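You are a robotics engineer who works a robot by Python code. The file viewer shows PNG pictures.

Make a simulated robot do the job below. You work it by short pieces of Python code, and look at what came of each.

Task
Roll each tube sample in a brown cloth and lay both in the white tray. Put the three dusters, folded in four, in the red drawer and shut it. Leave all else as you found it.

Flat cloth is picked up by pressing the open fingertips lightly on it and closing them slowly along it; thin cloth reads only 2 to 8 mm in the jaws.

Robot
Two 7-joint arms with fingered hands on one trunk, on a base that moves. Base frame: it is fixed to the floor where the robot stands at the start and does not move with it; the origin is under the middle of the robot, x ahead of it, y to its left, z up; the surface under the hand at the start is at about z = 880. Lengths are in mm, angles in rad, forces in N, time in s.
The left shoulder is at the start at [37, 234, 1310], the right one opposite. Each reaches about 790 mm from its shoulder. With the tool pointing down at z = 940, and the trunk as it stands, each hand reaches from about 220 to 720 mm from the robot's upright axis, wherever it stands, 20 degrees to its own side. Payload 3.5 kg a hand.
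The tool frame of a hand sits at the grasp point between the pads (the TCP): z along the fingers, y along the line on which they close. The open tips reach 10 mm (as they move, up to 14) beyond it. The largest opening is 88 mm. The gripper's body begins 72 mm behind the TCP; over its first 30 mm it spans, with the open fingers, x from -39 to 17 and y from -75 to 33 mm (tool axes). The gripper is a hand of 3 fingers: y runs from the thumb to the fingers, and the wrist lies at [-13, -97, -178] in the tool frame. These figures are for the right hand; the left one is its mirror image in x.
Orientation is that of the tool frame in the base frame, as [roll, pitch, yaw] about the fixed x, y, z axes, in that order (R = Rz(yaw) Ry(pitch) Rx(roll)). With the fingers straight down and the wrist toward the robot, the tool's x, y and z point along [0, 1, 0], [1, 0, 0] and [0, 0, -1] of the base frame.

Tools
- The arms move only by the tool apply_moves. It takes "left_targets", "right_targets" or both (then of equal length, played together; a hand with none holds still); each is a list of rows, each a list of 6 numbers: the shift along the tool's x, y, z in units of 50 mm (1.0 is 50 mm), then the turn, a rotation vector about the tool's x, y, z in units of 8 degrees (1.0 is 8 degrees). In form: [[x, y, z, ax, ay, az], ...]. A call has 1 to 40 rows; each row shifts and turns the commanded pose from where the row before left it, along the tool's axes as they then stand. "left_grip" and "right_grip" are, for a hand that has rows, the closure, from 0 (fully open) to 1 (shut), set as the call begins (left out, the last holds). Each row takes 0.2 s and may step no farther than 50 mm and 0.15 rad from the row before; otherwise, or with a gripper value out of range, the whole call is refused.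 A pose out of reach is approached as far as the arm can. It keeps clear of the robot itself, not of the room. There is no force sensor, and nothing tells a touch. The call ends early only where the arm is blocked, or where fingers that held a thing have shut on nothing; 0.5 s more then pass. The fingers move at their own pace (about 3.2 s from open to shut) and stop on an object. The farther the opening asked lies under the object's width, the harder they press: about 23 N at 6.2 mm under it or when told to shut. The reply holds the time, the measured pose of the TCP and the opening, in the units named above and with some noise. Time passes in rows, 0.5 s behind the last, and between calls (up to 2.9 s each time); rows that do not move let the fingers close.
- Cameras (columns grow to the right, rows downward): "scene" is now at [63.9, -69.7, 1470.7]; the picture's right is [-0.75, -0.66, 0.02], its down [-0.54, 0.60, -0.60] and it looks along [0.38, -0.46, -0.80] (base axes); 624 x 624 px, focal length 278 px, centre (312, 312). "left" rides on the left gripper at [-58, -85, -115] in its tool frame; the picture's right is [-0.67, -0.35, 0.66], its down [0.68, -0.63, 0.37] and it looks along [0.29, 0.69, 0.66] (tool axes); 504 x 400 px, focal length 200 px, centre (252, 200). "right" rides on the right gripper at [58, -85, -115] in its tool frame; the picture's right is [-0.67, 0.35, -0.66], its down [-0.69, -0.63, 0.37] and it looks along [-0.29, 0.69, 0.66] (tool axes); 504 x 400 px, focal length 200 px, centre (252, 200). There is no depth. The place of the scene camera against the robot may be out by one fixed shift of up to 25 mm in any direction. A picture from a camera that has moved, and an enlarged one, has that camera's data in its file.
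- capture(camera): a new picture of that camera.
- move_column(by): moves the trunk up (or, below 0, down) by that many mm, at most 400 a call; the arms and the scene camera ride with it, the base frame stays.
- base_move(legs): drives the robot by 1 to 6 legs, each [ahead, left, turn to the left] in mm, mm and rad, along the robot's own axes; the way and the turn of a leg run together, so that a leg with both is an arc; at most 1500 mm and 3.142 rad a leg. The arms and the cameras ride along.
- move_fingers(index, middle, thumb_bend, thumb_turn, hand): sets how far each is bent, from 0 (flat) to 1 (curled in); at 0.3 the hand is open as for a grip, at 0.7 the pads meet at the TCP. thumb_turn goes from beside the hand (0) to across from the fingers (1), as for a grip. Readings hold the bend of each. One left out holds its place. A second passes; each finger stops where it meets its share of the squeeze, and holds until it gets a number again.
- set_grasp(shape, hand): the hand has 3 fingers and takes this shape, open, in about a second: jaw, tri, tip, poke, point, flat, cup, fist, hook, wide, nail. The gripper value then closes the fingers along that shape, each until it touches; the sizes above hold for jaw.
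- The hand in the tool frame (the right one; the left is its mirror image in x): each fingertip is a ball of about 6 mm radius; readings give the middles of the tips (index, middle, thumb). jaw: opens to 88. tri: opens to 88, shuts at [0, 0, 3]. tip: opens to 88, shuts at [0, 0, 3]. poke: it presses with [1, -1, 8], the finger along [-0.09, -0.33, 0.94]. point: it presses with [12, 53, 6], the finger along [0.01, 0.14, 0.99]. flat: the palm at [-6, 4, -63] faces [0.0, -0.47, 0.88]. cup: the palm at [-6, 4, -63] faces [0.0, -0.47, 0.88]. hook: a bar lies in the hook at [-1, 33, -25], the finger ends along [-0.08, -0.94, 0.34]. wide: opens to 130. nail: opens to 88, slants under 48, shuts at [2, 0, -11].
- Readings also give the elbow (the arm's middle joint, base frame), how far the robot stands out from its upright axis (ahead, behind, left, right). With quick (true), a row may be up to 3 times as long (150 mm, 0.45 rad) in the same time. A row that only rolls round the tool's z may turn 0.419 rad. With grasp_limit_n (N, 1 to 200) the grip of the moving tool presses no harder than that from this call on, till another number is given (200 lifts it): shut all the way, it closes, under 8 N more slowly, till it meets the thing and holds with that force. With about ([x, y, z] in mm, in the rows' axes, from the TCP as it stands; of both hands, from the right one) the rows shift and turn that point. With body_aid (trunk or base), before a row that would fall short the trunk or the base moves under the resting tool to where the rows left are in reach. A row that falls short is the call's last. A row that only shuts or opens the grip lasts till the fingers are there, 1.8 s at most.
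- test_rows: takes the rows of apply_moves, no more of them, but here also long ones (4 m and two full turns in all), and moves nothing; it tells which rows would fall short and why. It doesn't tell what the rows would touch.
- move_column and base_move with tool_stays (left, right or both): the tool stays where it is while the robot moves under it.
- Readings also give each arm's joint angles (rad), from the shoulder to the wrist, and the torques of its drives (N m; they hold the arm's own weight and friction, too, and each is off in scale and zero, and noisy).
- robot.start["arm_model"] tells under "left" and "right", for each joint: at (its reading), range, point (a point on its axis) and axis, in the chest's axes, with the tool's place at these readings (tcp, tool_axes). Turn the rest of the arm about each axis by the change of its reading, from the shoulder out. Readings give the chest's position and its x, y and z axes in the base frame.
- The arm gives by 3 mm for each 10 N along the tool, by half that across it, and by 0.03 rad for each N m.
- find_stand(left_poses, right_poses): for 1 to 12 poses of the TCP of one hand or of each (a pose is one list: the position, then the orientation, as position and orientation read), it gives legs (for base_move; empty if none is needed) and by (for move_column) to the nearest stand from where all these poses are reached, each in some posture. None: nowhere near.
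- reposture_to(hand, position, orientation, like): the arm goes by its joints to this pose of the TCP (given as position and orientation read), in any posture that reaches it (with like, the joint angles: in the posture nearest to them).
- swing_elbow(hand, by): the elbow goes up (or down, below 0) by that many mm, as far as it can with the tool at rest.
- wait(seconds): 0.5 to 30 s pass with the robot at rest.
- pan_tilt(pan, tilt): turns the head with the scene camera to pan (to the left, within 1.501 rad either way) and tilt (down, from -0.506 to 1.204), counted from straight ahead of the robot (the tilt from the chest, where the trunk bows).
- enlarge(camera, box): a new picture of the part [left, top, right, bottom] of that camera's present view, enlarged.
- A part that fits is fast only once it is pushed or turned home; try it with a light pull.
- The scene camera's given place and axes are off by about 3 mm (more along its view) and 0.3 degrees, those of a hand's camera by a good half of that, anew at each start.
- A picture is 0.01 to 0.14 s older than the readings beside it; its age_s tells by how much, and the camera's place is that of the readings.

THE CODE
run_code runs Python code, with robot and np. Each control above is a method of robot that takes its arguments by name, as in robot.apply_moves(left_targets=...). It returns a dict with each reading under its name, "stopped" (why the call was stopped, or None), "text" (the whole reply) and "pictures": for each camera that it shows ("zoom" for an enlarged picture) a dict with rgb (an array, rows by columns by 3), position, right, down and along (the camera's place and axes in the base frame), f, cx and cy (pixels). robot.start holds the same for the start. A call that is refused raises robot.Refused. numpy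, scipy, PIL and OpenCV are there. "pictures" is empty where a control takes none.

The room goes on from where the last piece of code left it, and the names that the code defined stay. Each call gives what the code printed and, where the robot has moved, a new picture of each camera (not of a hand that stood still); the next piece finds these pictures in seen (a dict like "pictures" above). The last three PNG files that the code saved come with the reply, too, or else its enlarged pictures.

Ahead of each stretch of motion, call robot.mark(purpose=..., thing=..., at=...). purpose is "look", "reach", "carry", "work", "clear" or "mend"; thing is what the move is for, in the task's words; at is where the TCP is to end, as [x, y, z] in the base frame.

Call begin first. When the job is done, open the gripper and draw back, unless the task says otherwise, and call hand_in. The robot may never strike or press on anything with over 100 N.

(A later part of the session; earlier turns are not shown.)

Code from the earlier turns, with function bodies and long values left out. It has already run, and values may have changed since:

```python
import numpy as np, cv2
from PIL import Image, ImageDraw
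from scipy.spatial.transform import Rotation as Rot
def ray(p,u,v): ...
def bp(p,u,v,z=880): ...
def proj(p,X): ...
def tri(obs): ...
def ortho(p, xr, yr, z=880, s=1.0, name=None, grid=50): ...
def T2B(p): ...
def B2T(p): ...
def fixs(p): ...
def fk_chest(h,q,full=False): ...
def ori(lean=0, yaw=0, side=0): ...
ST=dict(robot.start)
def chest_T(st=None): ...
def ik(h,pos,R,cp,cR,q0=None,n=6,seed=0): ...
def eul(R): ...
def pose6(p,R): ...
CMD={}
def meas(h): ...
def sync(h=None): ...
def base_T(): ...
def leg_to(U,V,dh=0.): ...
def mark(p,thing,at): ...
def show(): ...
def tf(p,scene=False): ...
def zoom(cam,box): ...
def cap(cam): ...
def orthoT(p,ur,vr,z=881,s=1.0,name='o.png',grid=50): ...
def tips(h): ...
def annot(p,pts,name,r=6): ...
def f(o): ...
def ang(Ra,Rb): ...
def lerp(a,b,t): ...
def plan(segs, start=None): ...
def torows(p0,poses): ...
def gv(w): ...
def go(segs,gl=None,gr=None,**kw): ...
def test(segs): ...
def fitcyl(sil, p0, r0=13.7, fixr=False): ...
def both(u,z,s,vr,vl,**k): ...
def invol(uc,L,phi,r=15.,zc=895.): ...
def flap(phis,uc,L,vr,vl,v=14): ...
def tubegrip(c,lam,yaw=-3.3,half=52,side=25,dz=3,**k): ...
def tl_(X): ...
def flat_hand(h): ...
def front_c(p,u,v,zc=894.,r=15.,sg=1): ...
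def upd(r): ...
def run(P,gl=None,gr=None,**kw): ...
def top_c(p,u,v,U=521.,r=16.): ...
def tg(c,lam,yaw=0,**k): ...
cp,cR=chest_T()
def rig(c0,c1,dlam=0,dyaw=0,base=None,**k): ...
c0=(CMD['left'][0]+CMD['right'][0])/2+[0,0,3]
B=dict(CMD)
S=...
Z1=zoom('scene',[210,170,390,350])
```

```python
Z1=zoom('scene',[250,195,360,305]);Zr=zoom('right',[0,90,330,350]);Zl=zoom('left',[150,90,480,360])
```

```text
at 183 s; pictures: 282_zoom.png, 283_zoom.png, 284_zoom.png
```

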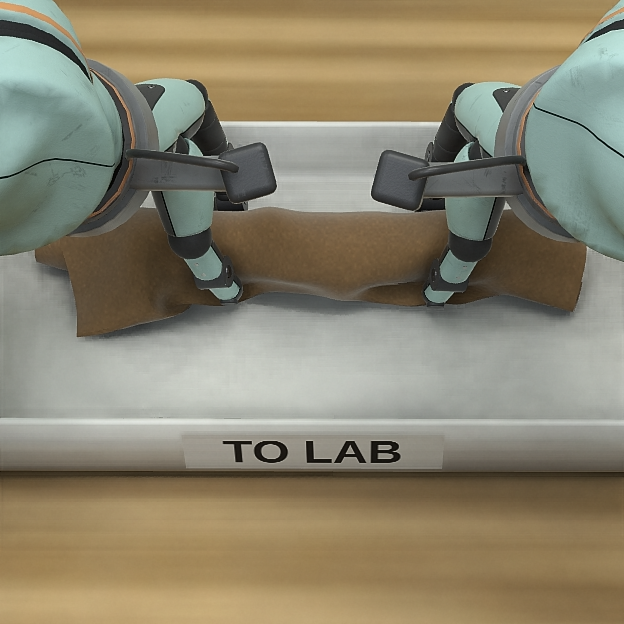

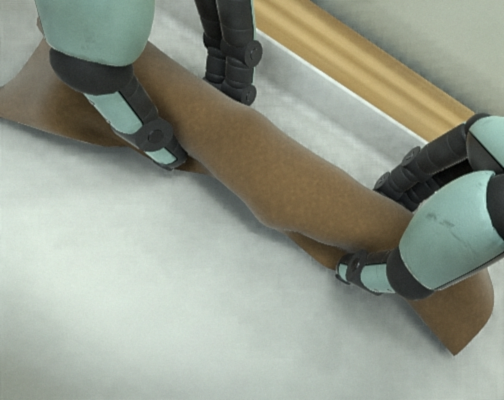

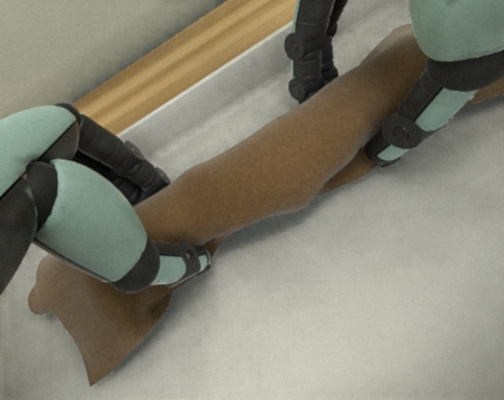

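```python
mark('clear','tube sample in brown cloth',(700,60,990))
c0=(CMD['left'][0]+CMD['right'][0])/2;B=dict(CMD)
r=go([rig(c0,c0+[0,0,2],base=B,n=5)],gl=gv(44),gr=gv(44))
r=go([rig(c0,c0+[0,0,22],base=B,v=10),rig(c0,c0+[-5,0,50],base=B,v=20),dict(L=((640,370,985),ori(5,-10,-8)),R=((740,-80,975),ori(8,0,5)))])
Z1=zoom('scene',[220,180,390,350]);Zl=cap('left');Zr=cap('right')
orthoT(Z1,(640,880),(-20,360),895,2.2,'o.png',20);
```

```text
NOTE ["left joints allow a turn about the tool's z of: [0.0, -0.698]", "right joints allow a turn about the tool's z of: [0.698, -0.349]"]
left at [784.82 211.72 898.8 ] err [-0.9   0.48  1.8 ] aerr 0.005 w 44.7 rows 5
right at [785.84 115.1  899.8 ] err [-0.44  0.34  0.8 ] aerr 0.003 w 44.4 rows 5
NOTE ["left joints allow a turn about the tool's z of: [0.175, -1.396]", "right joints allow a turn about the tool's z of: [1.92, -1.571]"]
left at [638.46 370.65 986.8 ] err [-1.54  0.65  1.8 ] aerr 0.003 w 44.7 rows 10
right at [738.75 -79.97 975.8 ] err [-1.25  0.03  0.8 ] aerr 0.002 w 44.4 rows 10
at 188 s; pictures: scene, right, left, o.png
```

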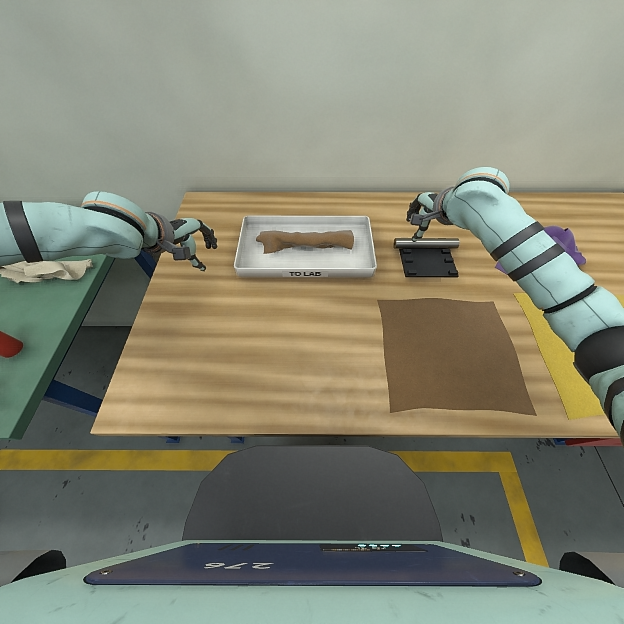

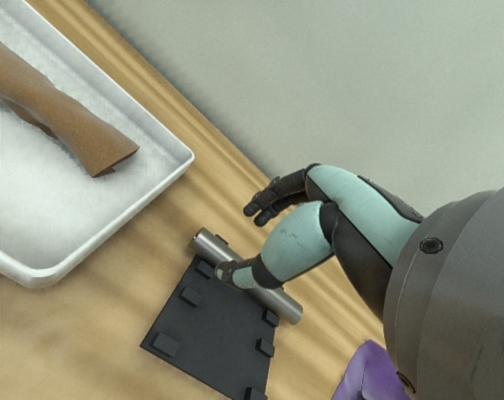

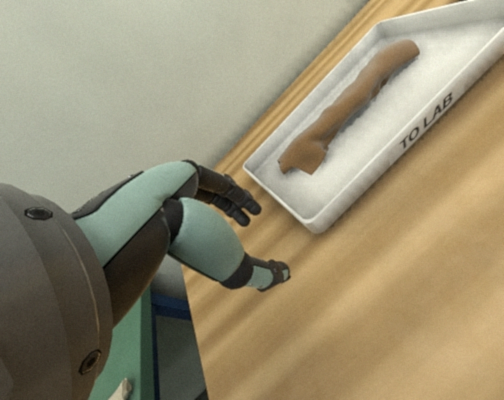

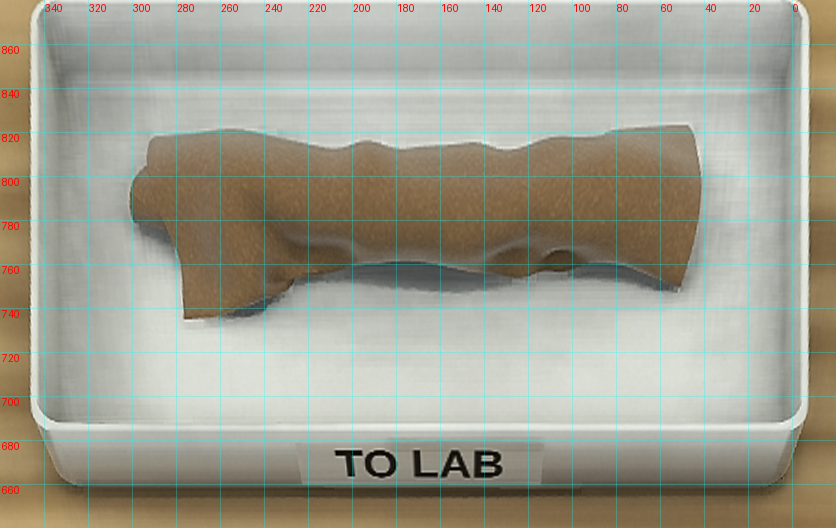

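```python
Z1=zoom('scene',[375,195,479,299]);Z2=zoom('right',[130,200,330,360])
```

```text
at 188 s; pictures: 291_zoom.png, 292_zoom.png
```

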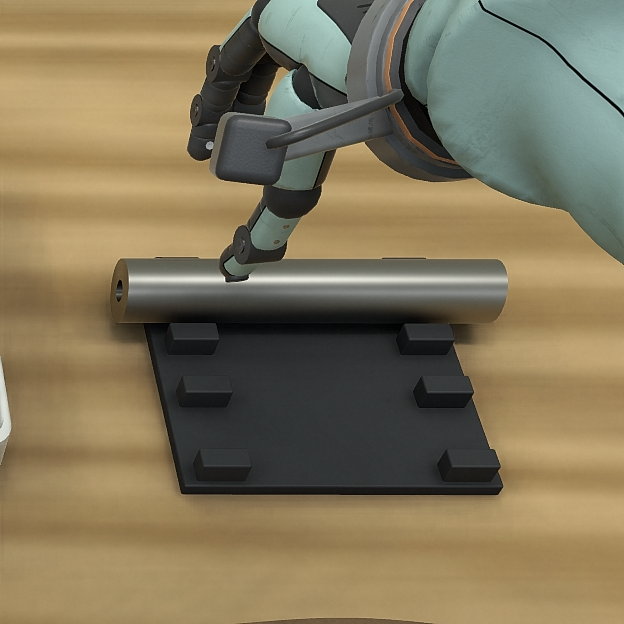

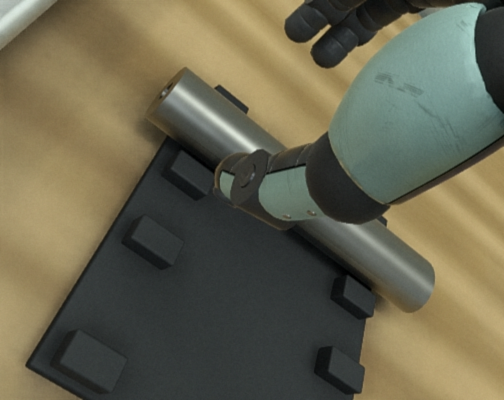

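```python
a=bp(Z1,119,291,898.5);b=bp(Z1,497,291,898.5);print(a,b,tri([(Z1,119,291),(Z2,166,93)]),tri([(Z1,497,291),(Z2,419,289)]))
c=(a+b)/2
mark('reach','tube sample',(c[0],c[1],901))
r=go([dict(R=((c[0]-6,c[1]+1.3,940),ori(8)),v=25),dict(R=((c[0],c[1]+1.3,900),ori(8)),v=14)],gr=gv(48))
r=go([dict(R=CMD['right'],n=1)],gr=1.0,grasp_limit_n=20)
print(tips('right'))
mark('carry','tube sample',(457,-131,898))
r=go([dict(R=((c[0]-2,c[1]+1.3,922),ori(8)),v=10),dict(R=((735,-120,950),ori(8)),v=22)])
Z1=zoom('scene',[355,195,479,319])
```

```text
[769.22 -62.18 898.5 ] [ 769.68 -225.96  898.5 ] (array([770.24, -63.15, 897.05]), array([0.56, 0.56])) (array([ 769.34, -225.64,  898.2 ]), array([0.53, 0.53]))
NOTE ["right joints allow a turn about the tool's z of: [1.396, -0.873]"]
right at [ 768.38 -143.17  901.  ] err [-1.07 -0.4   1.  ] aerr 0.003 w 47.3 rows 7
NOTE ["right joints allow a turn about the tool's z of: [1.396, -0.873]"]
right at [ 768.96 -142.73  900.9 ] err [-0.49  0.04  0.9 ] aerr 0.003 w 19.1 rows 1
[[ 783.99 -138.89  900.32]
 [ 785.07 -151.69  900.06]
 [ 750.25 -142.98  896.11]]
NOTE ["right joints allow a turn about the tool's z of: [1.92, -1.571]"]
right at [ 734.47 -120.3   951.6 ] err [-0.53 -0.3   1.6 ] aerr 0.004 w 18.0 rows 6
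at 194 s; pictures: scene, right, 296_zoom.png
```

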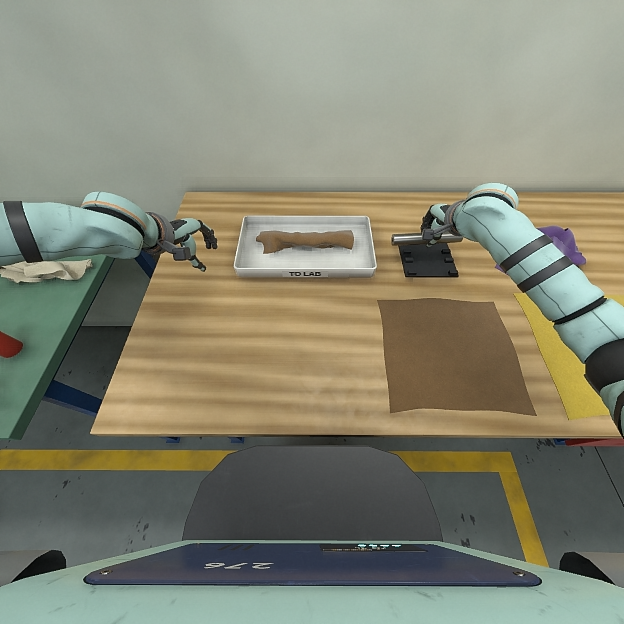

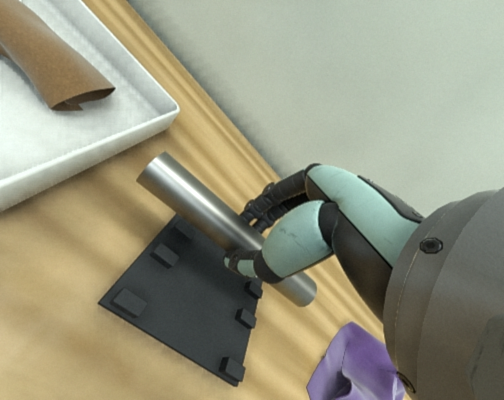

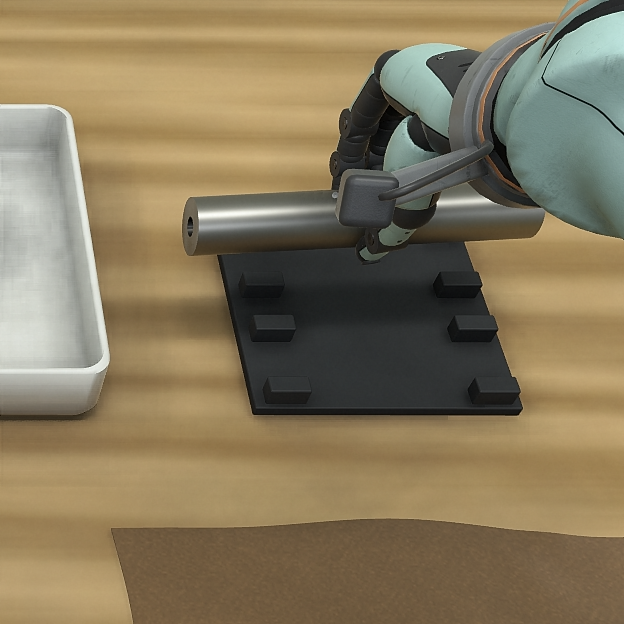

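```python
r=go([dict(R=((640,-128,940),ori(7,-1)),v=30),dict(R=((480,-130,925),ori(5,-1.5)),v=35),dict(R=((457,-130,912),ori(5,-1.5)),v=15)])
Z1=zoom('scene',[365,280,545,460]);Z2=zoom('right',[110,120,340,330])
```

```text
NOTE ["right joints allow a turn about the tool's z of: [1.571, -0.873]"]
right at [ 456.72 -130.44  912.9 ] err [-0.28 -0.44  0.9 ] aerr 0.005 w 18.6 rows 11
at 197 s; pictures: scene, right, 299_zoom.png, 300_zoom.png
```

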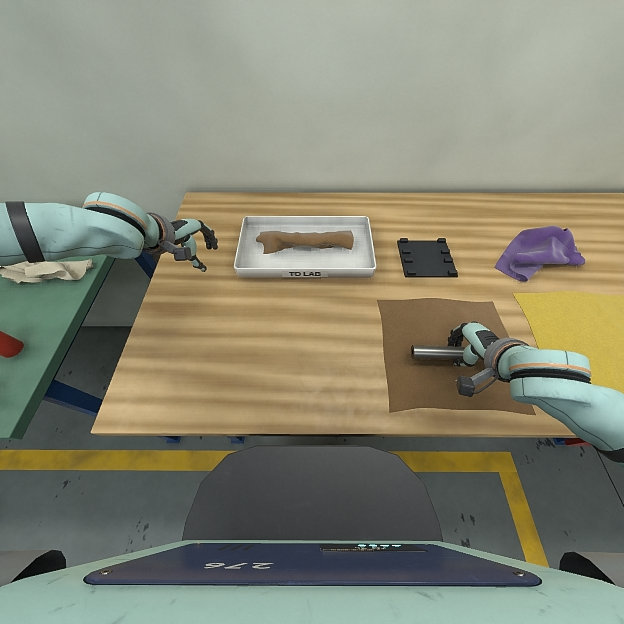

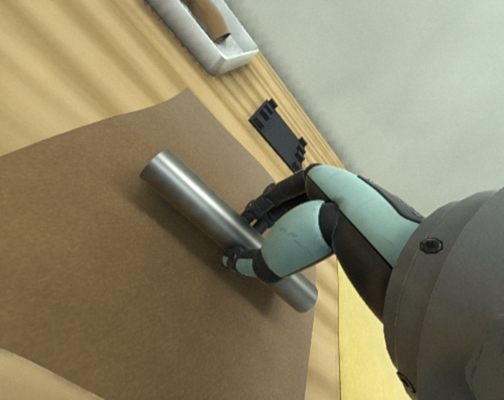

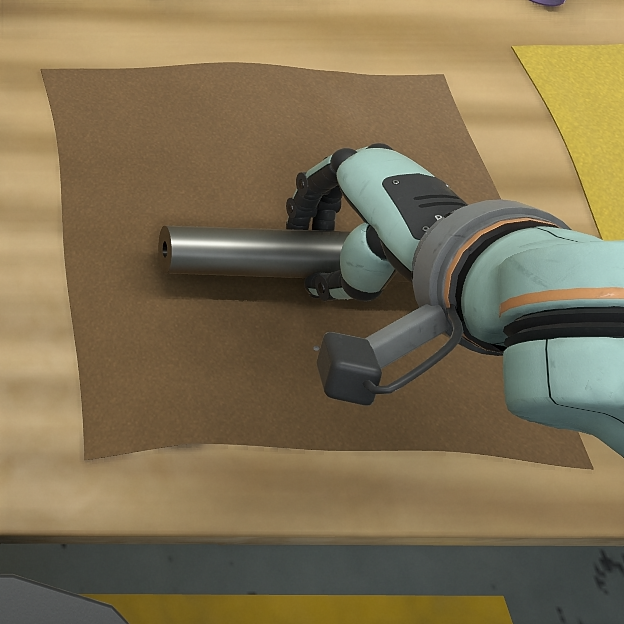

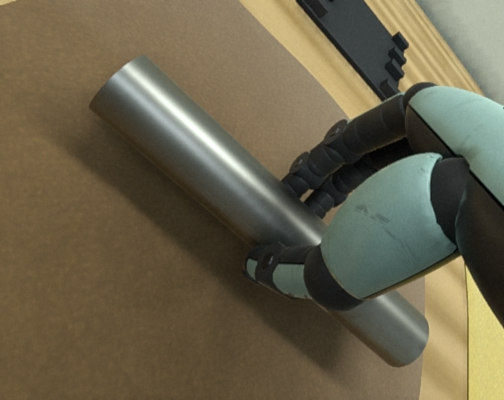

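```python
r=go([dict(R=((457,-130,903),ori(5,-1)),v=9),dict(R=((457,-130,897.5),ori(5,-1)),v=3)])
r=go([dict(R=CMD['right'],n=5)],gr=gv(42),grasp_limit_n=200)
mark('reach','brown cloth',(362,-229,890))
r=go([dict(R=((455,-130,925),ori(4,0)),v=14),dict(R=((500,-40,1000),ori(0,35)),L=((560,330,1000),ori(0,-35)))])
r=upd(robot.base_move(legs=[leg_to(-20,-131)]))
r=upd(robot.move_column(by=-50));sync();show()
Z1=zoom('scene',[220,200,410,390]);orthoT(Z1,(320,640),(-310,50),881,2.2,'o.png',20);
```

```text
NOTE ["right joints allow a turn about the tool's z of: [1.571, -0.873]"]
right at [ 456.63 -130.48  898.  ] err [-0.37 -0.48  0.5 ] aerr 0.005 w 18.6 rows 3
NOTE ["right joints allow a turn about the tool's z of: [1.571, -0.873]"]
right at [ 456.66 -129.72  898.3 ] err [-0.34  0.28  0.8 ] aerr 0.006 w 40.6 rows 5
NOTE ["left joints allow a turn about the tool's z of: [0.175, -1.396]", "right joints allow a turn about the tool's z of: [1.047, -4.887]"]
left at [ 559.7   330.73 1000.7 ] err [-0.3   0.73  0.7 ] aerr 0.003 w 44.7 rows 7
right at [499.86 -39.43 999.6 ] err [-0.14  0.57 -0.4 ] aerr 0.003 w 40.6 rows 7
base [ -21.06 -137.93    0.01] chest [ -18.95 -133.92 1187.7 ] bow 5.7 t 206.1 out [500.0, 260.0, 550.0, 570.0]
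left [425.68  47.3  950.9 ] z [ 0. -0. -1.] y [ 0.82 -0.57  0.  ] w 44.7 q [ 1.17  1.32 -1.23  2.19  1.28 -0.97  0.97] elb [ 206.76  354.44 1191.  ]
right [ 365.91 -323.05  950.7 ] z [ 0. -0. -1.] y [0.82 0.57 0.  ] w 40.6 q [ 0.69  1.31 -0.73  2.4   1.29 -1.24  1.01] elb [ 157.21 -643.04 1131.  ]
at 206 s; pictures: scene, right, left, o.png
```

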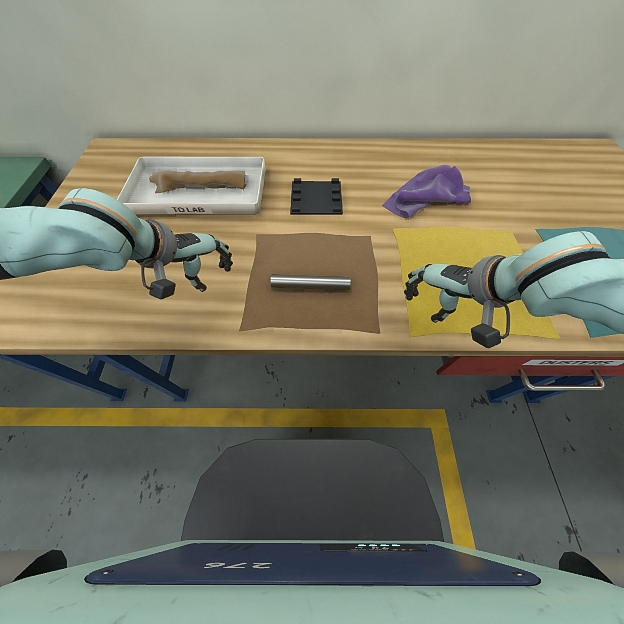

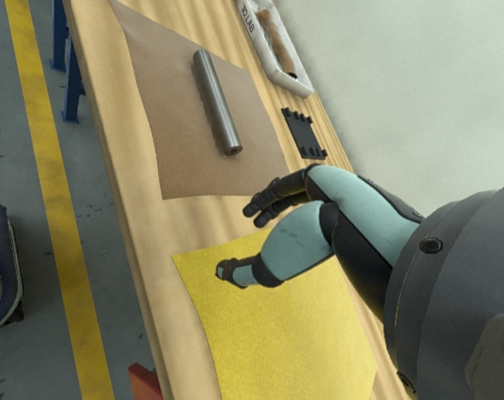

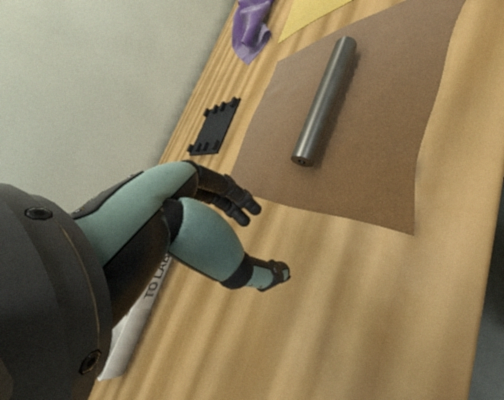

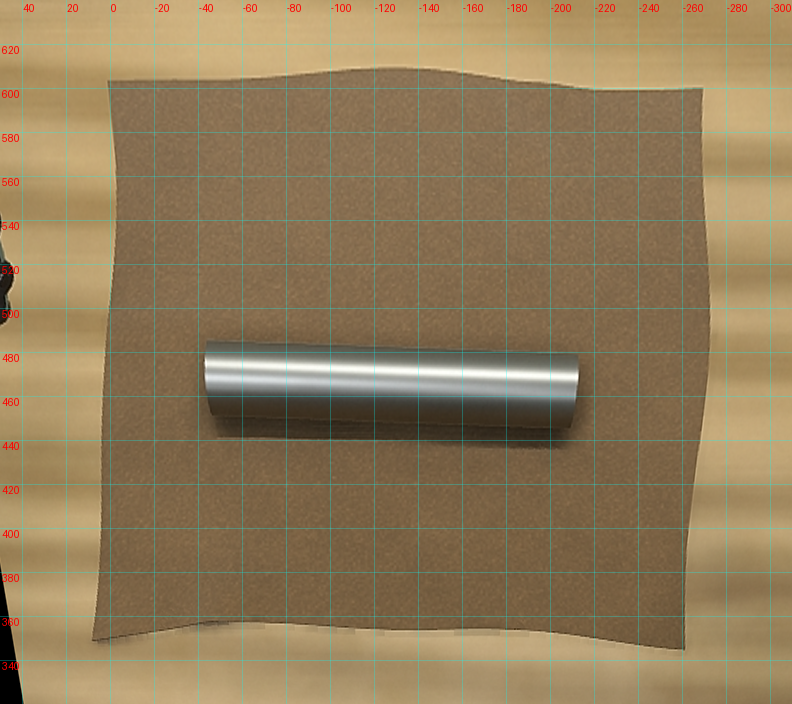

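```python
def upd(r):
    for k,v in r.items():
        if k not in('pictures','text','stopped'): ST[k]=v
    if r.get('stopped'): print('STOPPED:',r['stopped'])
    std=set(robot.start.keys())
    extra=[l for l in r['text'].split('\n') if l.split(':')[0] not in std and 'joints allow' not in l]
    if extra: print('NOTE',extra)
    return r
def test(segs):
    P=plan([dict(s,v=1e9,w=10,n=1) for s in segs])
    r=robot.test_rows(**{h+'_targets':torows(CMD[h],P[h]) for h in P});print([l for l in r['text'].split('\n') if 'fingertips at' not in l]);return r
def flap(phis,uc,L,vr,vl,smax=36,v=14):
    S=[]
    for ph in phis:
        u,z=invol(uc,L-3*(1-min(1,ph/150)),ph);s=smax*min(1,ph/170)
        S.append(dict(R=((u-2.5,vr,z+4),ori(0,90,s)),L=((u+2.5,vl,z+4),ori(0,-90,-s)),v=v))
    return S
A=[dict(R=((362,-232,905),ori(2,90)),L=((366,-22,905),ori(2,-90)))]
F=flap([15,30,50,70,90,110,130,150,170],455,90,-218,-36)+[dict(R=((496,-218,906),ori(0,90,37)),L=((501,-36,906),ori(0,-90,-37)),v=10),dict(R=((494,-218,897),ori(0,90,37)),L=((499,-36,897),ori(0,-90,-37)),v=8)]
test(A+F)
r=go([dict(R=((362,-250,925),ori(1,70)),L=((375,-5,925),ori(1,-70)))]+A+[dict(R=((362,-232,893),None),L=((366,-22,893),None),v=6),dict(R=((362,-232,888.8),None),L=((366,-22,888.8),None),v=3)],gl=gv(32),gr=gv(32))
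print(tips('left'),tips('right'))
Zl=zoom('left',[200,170,351,290]);Zr=zoom('right',[160,170,311,290])
```

```text
['left hand would fall short: row 11, 12 (row 11: joint 5 at its end (1 is at the shoulder); short by 17.0 mm and 0.017 rad; the last pose is in reach with the trunk moved by -100.0 mm; with body_aid the robot looks for a place from which the rows are in reach)', 'right hand would fall short: row 11, 12 (row 11: the arm is stretched; short by 11.0 mm and 0.017 rad; the last pose is in reach with the trunk moved by -100.0 mm; with body_aid the robot looks for a place from which the rows are in reach)']
left at [366.07 -22.25 891.  ] err [ 0.07 -0.25  2.2 ] aerr 0.004 w 32.2 rows 12
right at [ 362.12 -231.55  891.1 ] err [0.12 0.45 2.3 ] aerr 0.004 w 33.1 rows 12
[[360.71 -44.46 888.33]
 [374.91 -44.53 888.77]
 [366.05   0.45 887.74]] [[ 356.98 -209.65  888.92]
 [ 371.87 -210.21  889.75]
 [ 363.08 -254.18  888.54]]
at 209 s; pictures: scene, right, left, 311_zoom.png, 312_zoom.png
```

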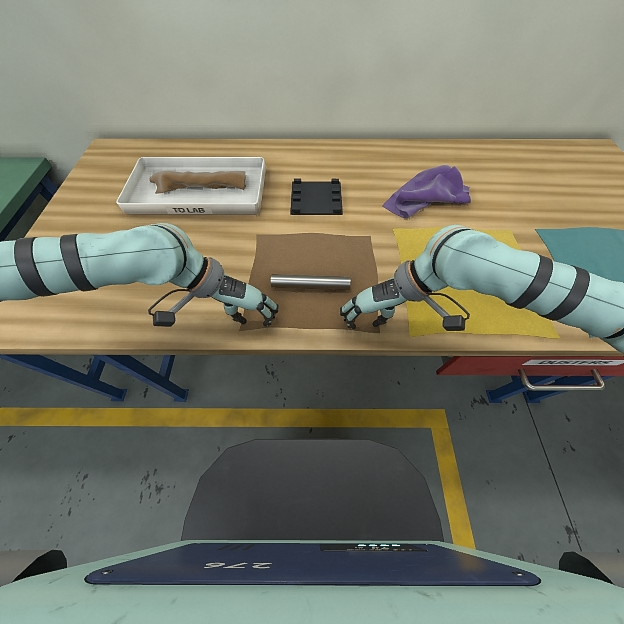

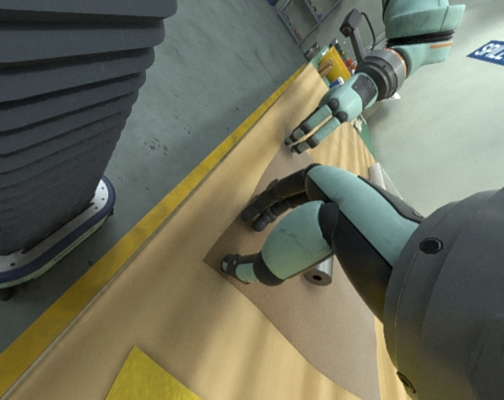

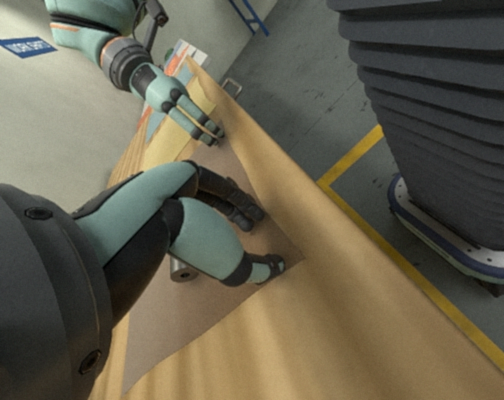

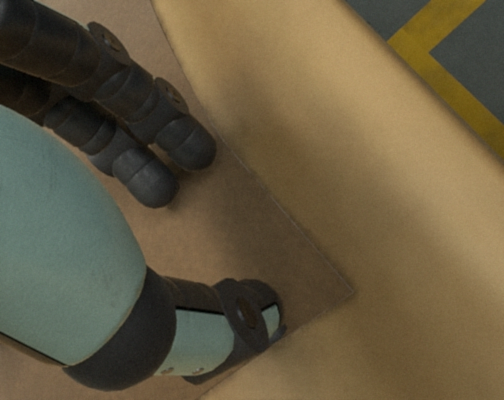

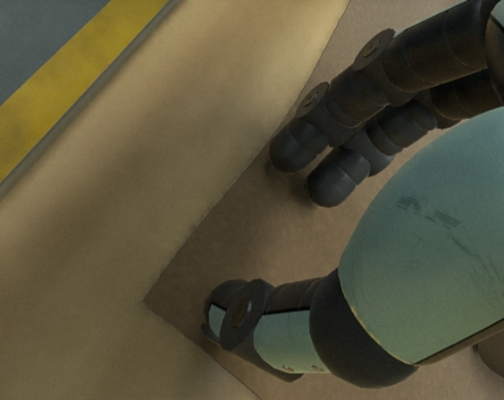

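```python
mark('work','brown cloth',(494,-218,897))
r=go([dict(R=((362,-219,888.8),ori(0,90)),L=((366,-35,888.8),ori(0,-90)),n=6),dict(R=((362,-219,890),None),L=((366,-35,890),None),n=1),dict(n=2,R=((362,-219,890),None))],gl=1.0,gr=1.0,grasp_limit_n=200)
print(tips('left'),tips('right'))
def flap(phis,uc,L,vr,vl,smax=22,v=14):
    S=[]
    for ph in phis:
        u,z=invol(uc,L-3*(1-min(1,ph/150)),ph);s=smax*min(1,ph/120)
        S.append(dict(R=((u-2.5,vr,z+4),ori(0,90,s)),L=((u+2.5,vl,z+4),ori(0,-90,-s)),v=v))
    return S
F=flap([15,30,50,70,90,110,130,150,170],455,90,-219,-35)+[dict(R=((496,-219,906),ori(0,90,22)),L=((501,-35,906),ori(0,-90,-22)),v=10),dict(R=((494,-219,896),ori(0,90,22)),L=((499,-35,896),ori(0,-90,-22)),v=8)]
test(F)
Zl=zoom('left',[200,170,351,290]);Zr=zoom('right',[160,170,311,290])
```

```text
left at [367.04 -35.25 890.2 ] err [ 1.04 -0.25  0.2 ] aerr 0.003 w 0.0 rows 9
right at [ 363.02 -217.84  890.5 ] err [1.02 1.16 0.5 ] aerr 0.006 w 0.0 rows 9
[[362.34 -31.46 889.08]
 [376.24 -31.94 887.71]
 [369.74 -33.25 889.3 ]] [[ 358.43 -219.32  887.78]
 [ 374.53 -217.63  888.02]
 [ 364.92 -222.43  888.98]]
['every row is in reach']
at 211 s; pictures: scene, right, left, 316_zoom.png, 317_zoom.png
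```

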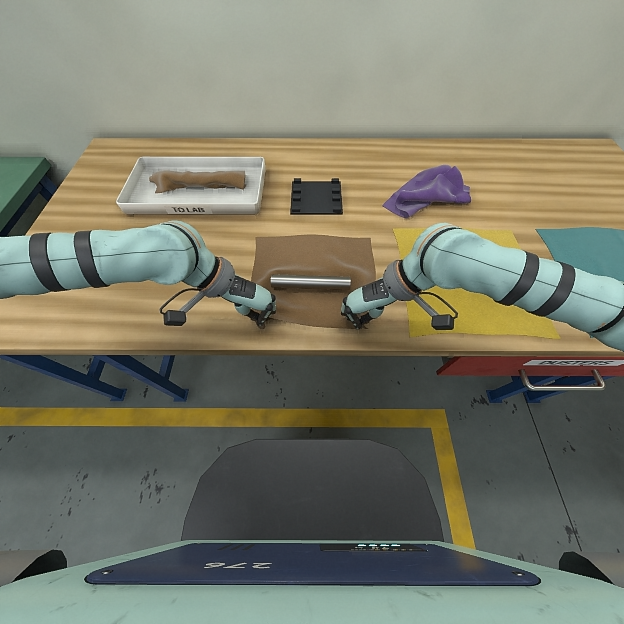

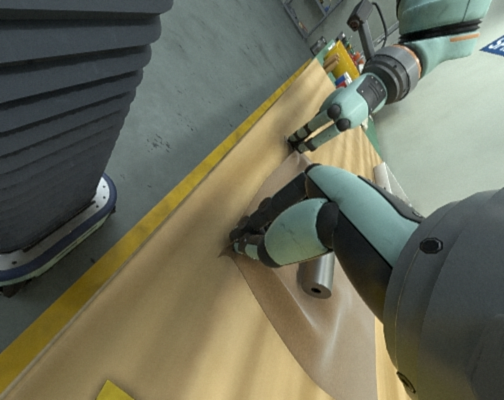

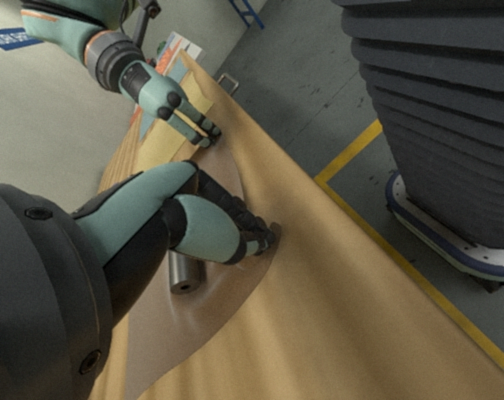

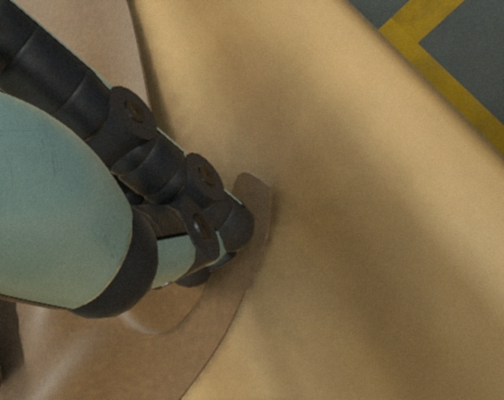

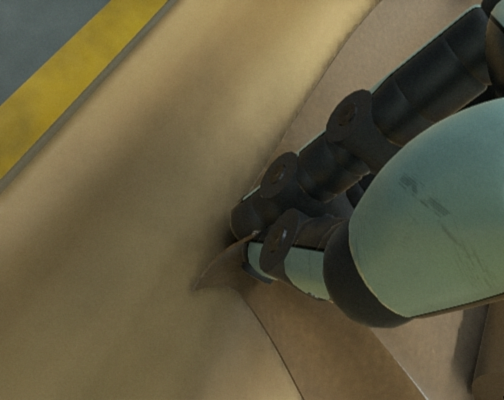

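```python
r=go(F[:1])
Zl=zoom('left',[180,150,381,310]);Zr=zoom('right',[140,150,341,310]);Z1=zoom('scene',[230,230,400,400])
```

```text
left at [373.62 -35.11 906.2 ] err [ 0.54 -0.11  0.11] aerr 0.002 w 0.0 rows 2
right at [ 368.65 -218.59  906.2 ] err [0.57 0.41 0.11] aerr 0.007 w 0.0 rows 2
at 213 s; pictures: scene, right, left, 320_zoom.png, 321_zoom.png, 322_zoom.png
```

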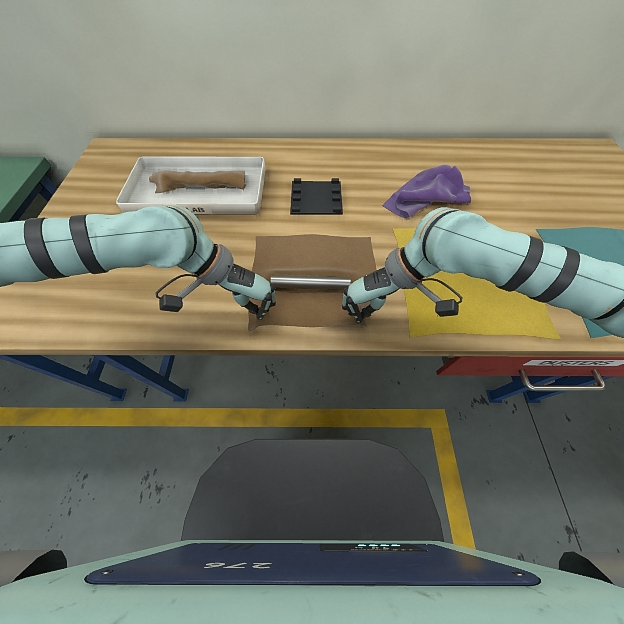

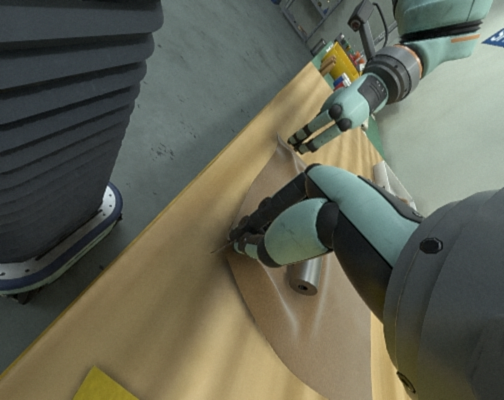

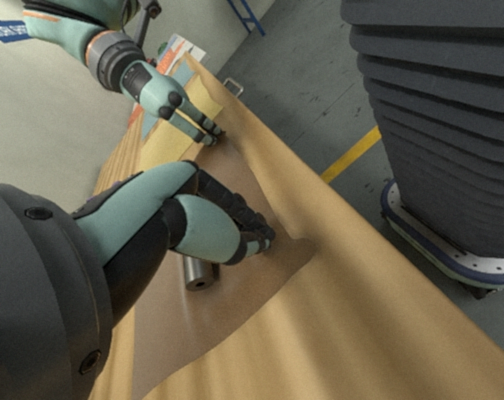

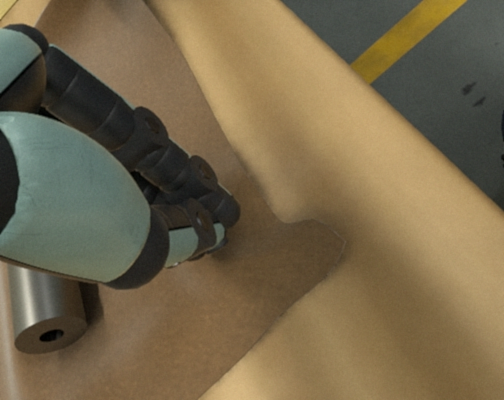

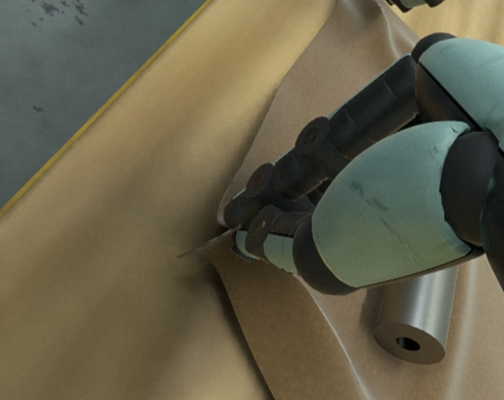

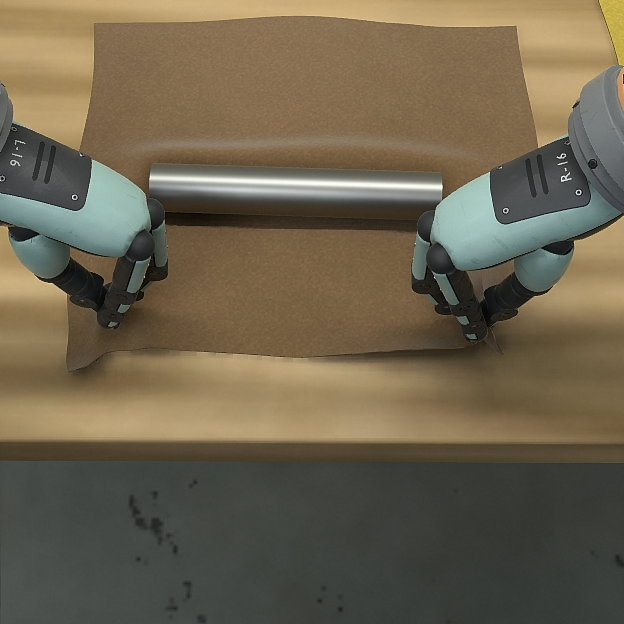

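```python
print([bp(Z1,*q,882) for q in [(67,370),(69,300),(110,351),(135,349),(170,350)]])
e=bp(Z1,69,330,882);print(e)
vt=e[1]-7;ut=bp(Z1,135,349,882)[0]+13
mark('mend','brown cloth',(ut,vt-25,889))
r=go([dict(L=((ut,vt-25,900),ori(0,-90)),n=5),dict(L=((ut,vt-25,892),None),v=6),dict(L=((ut,vt-25,888),None),v=3)],gl=gv(36))
print(tips('left'))
r=go([dict(L=((ut,vt-25-13,888),None),n=6),dict(L=((ut,vt-38,889.6),None),n=1),dict(n=3,L=((ut,vt-38,889.6),None))],gl=1.0)
print(tips('left'))
Zl=zoom('left',[200,170,351,290])
```

```text
[array([350.71,  -9.82, 882.  ]), array([392.62,  -5.99, 882.  ]), array([361.83, -31.06, 882.  ]), array([363.05, -44.07, 882.  ]), array([362.51, -62.48, 882.  ])]
[374.26  -8.12 882.  ]
left at [376.85 -40.52 890.4 ] err [ 0.8 -0.4  2.4] aerr 0.009 w 36.2 rows 9
[[371.37 -63.06 887.  ]
 [385.58 -64.13 887.59]
 [376.71 -15.53 888.59]]
left at [376.79 -53.91 891.3 ] err [ 0.75 -0.79  1.7 ] aerr 0.004 w 0.0 rows 10
[[371.89 -55.52 886.31]
 [385.59 -55.63 887.81]
 [376.9  -44.62 888.67]]
at 217 s; pictures: scene, left, 326_zoom.png
```

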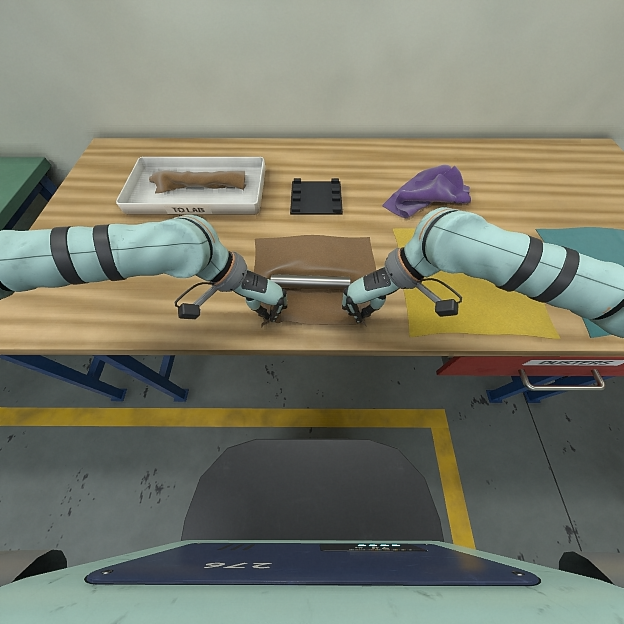

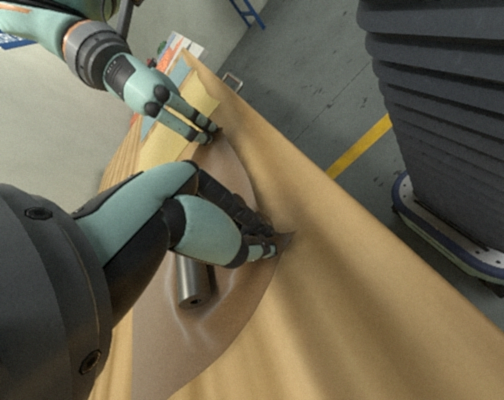

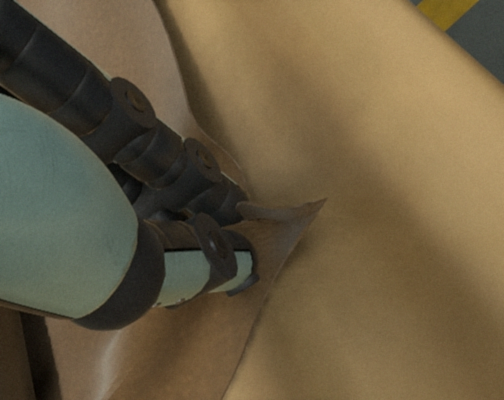

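```python
mark('work','brown cloth',(494,-219,897))
F=flap([15,30,50,70,90],455,89,-219,-39)
F[0]['L']=((377,-44,906),F[0]['L'][1])
r=go(F)
Z1=zoom('scene',[230,200,400,370])
F=flap([110,130,150,170],455,89,-219,-39)+[dict(R=((496,-219,906),ori(0,90,22)),L=((499,-39,906),ori(0,-90,-22)),v=10),dict(R=((494,-219,896),ori(0,90,22)),L=((497,-39,896),ori(0,-90,-22)),v=8)]
r=go(F)
Z2=zoom('scene',[230,200,400,370])
```

```text
left at [442.94 -39.95 962.5 ] err [ 0.44 -0.95 -0.74] aerr 0.009 w 0.0 rows 10
right at [ 439.22 -218.25  963.  ] err [ 1.72  0.75 -0.24] aerr 0.006 w 0.0 rows 10
left at [499.43 -40.56 899.6 ] err [ 2.43 -1.56  3.6 ] aerr 0.011 w 0.0 rows 12
right at [ 496.15 -215.81  897.6 ] err [2.15 3.19 1.6 ] aerr 0.007 w 0.0 rows 12
at 223 s; pictures: scene, right, left, 329_zoom.png, 331_zoom.png
```

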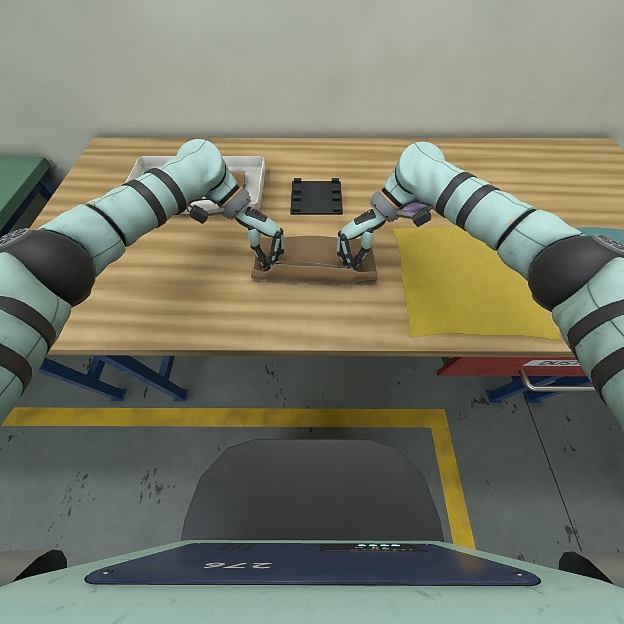

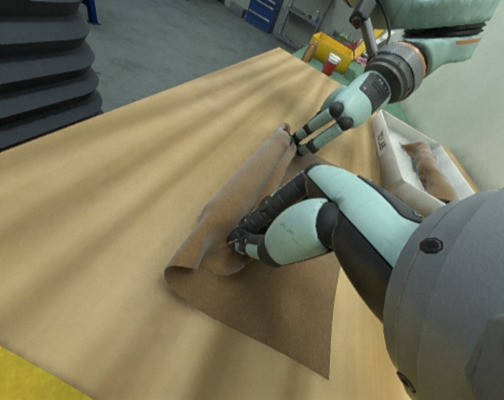

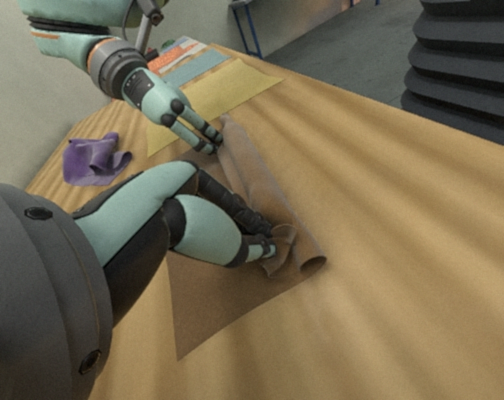

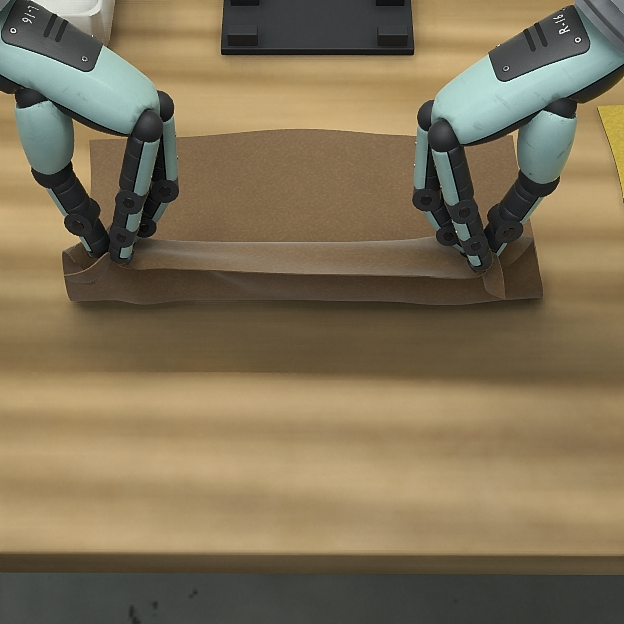

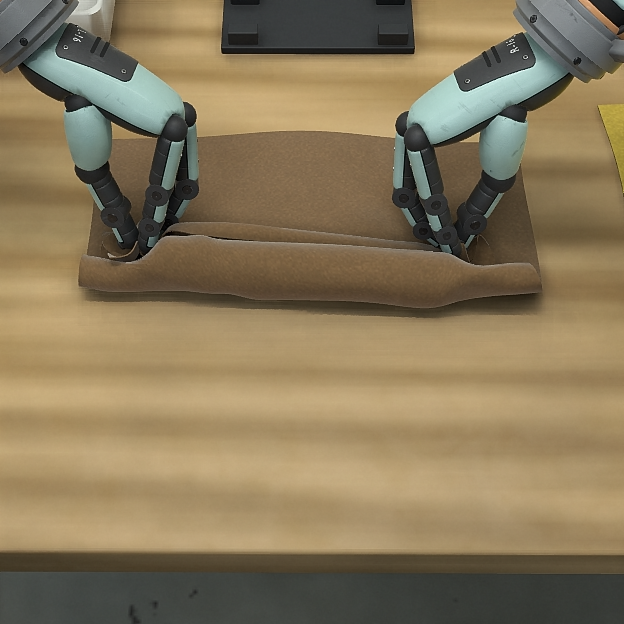

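```python
mark('reach','tube sample in brown cloth',(465,-180,892))
r=go([dict(R=CMD['right'],L=CMD['left'],n=3)],gl=gv(24),gr=gv(24))
r=go([dict(R=((504,-222,914),ori(0,90,20)),L=((508,-36,914),ori(0,-90,-20)),v=10),dict(R=((490,-235,950),ori(0,60,16)),L=((495,-20,950),ori(0,-62,-16)),v=25)])
Z1=zoom('scene',[235,200,395,360]);Zr=zoom('right',[110,110,330,330]);Zl=zoom('left',[170,110,390,330])
orthoT(Z1,(400,630),(-290,30),900,2.5,'o.png',20);Image.fromarray(Zr['rgb']).save('a1.png');Image.fromarray(Zl['rgb']).save('a2.png')
```

```text
left at [496.82 -38.77 895.6 ] err [-0.18  0.23 -0.4 ] aerr 0.003 w 26.7 rows 3
right at [ 494.24 -218.67  895.6 ] err [ 0.24  0.33 -0.4 ] aerr 0.003 w 23.8 rows 3
left at [493.64 -20.51 949.8 ] err [-1.36 -0.51 -0.2 ] aerr 0.008 w 26.7 rows 8
right at [ 489.45 -234.82  950.2 ] err [-0.55  0.18  0.2 ] aerr 0.008 w 23.5 rows 8
at 227 s; pictures: scene, right, left, o.png, a1.png, a2.png
```

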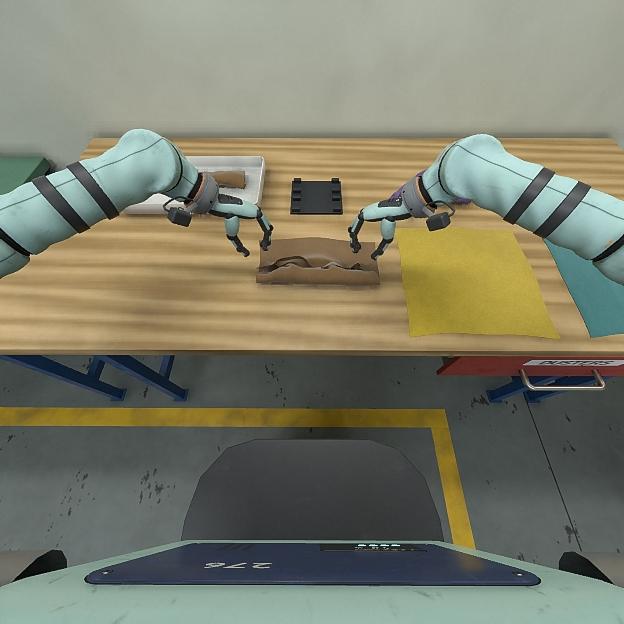

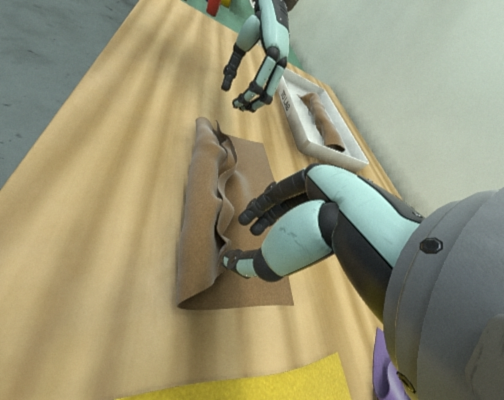

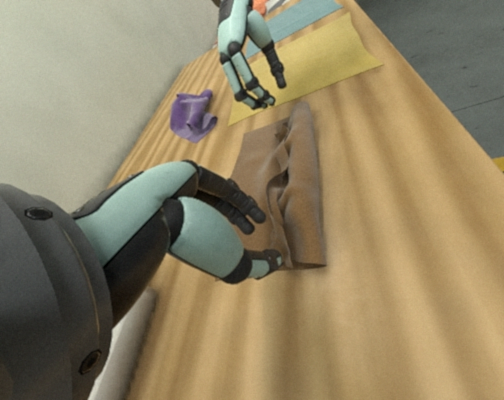

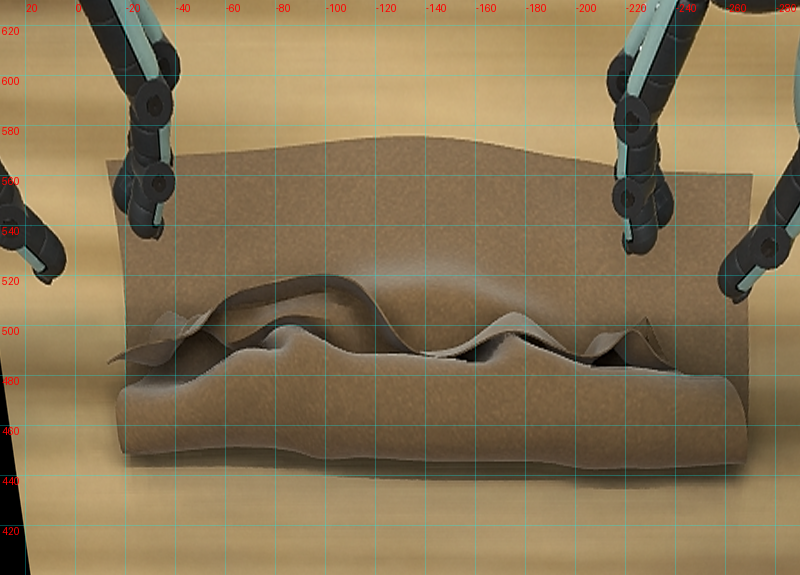

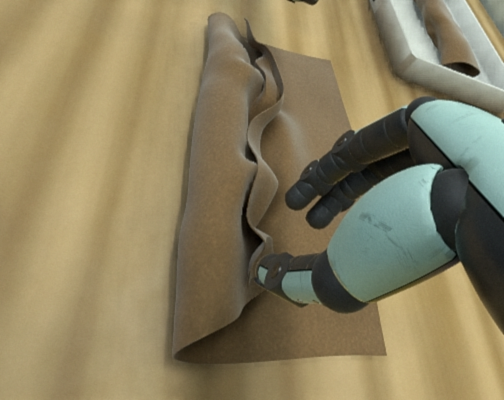

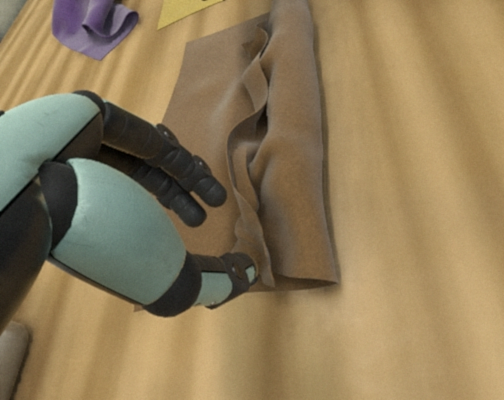

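```python
for U,V in [(490,-68),(488.5,-118),(486,-152),(483,-215)]:
    print(front_c(Z1,*proj(Z1,(U,V,900))),end=' ')
for U,V in [(451,-68),(446,-118),(445,-170),(443,-215)]:
    print(front_c(Z1,*proj(Z1,(U,V,900)),r=-15),end=' ')
Y=-2.7
def tg(c,lam,yaw=Y,**k): return tubegrip(c,lam,yaw=yaw,half=48,side=17,dz=-3,**k)
S=[tg((463,-136,935),4),tg((463,-136,895),4),tg((465,-136,932),-18),tg((467,-136,932),-50),tg((440,-136,910),-48),tg((415,-136,900),-12)]
test(S)
r=go([dict(R=((470,-200,945),ori(2,25,17)),L=((475,-70,945),ori(2,-28,-17))),S[0]],gl=gv(38),gr=gv(38))
Z1=zoom('scene',[235,200,395,360]);Zr=zoom('right',[50,100,340,330]);Zl=zoom('left',[160,100,450,330])
```

```text
[475.51 -68.47] [ 474.02 -118.09] [ 471.54 -151.83] [ 468.56 -214.37] [473.84 -65.93] [ 468.68 -117.54] [ 467.65 -171.2 ] [ 465.58 -217.63] ['every row is in reach']
left at [464.84 -88.97 932.  ] err [-0.58 -0.03 -0.14] aerr 0.002 w 38.9 rows 9
right at [ 460.33 -183.4   931.4 ] err [-0.65 -0.32 -0.74] aerr 0.003 w 36.5 rows 9
at 230 s; pictures: scene, right, left, 341_zoom.png, 342_zoom.png, 343_zoom.png
```

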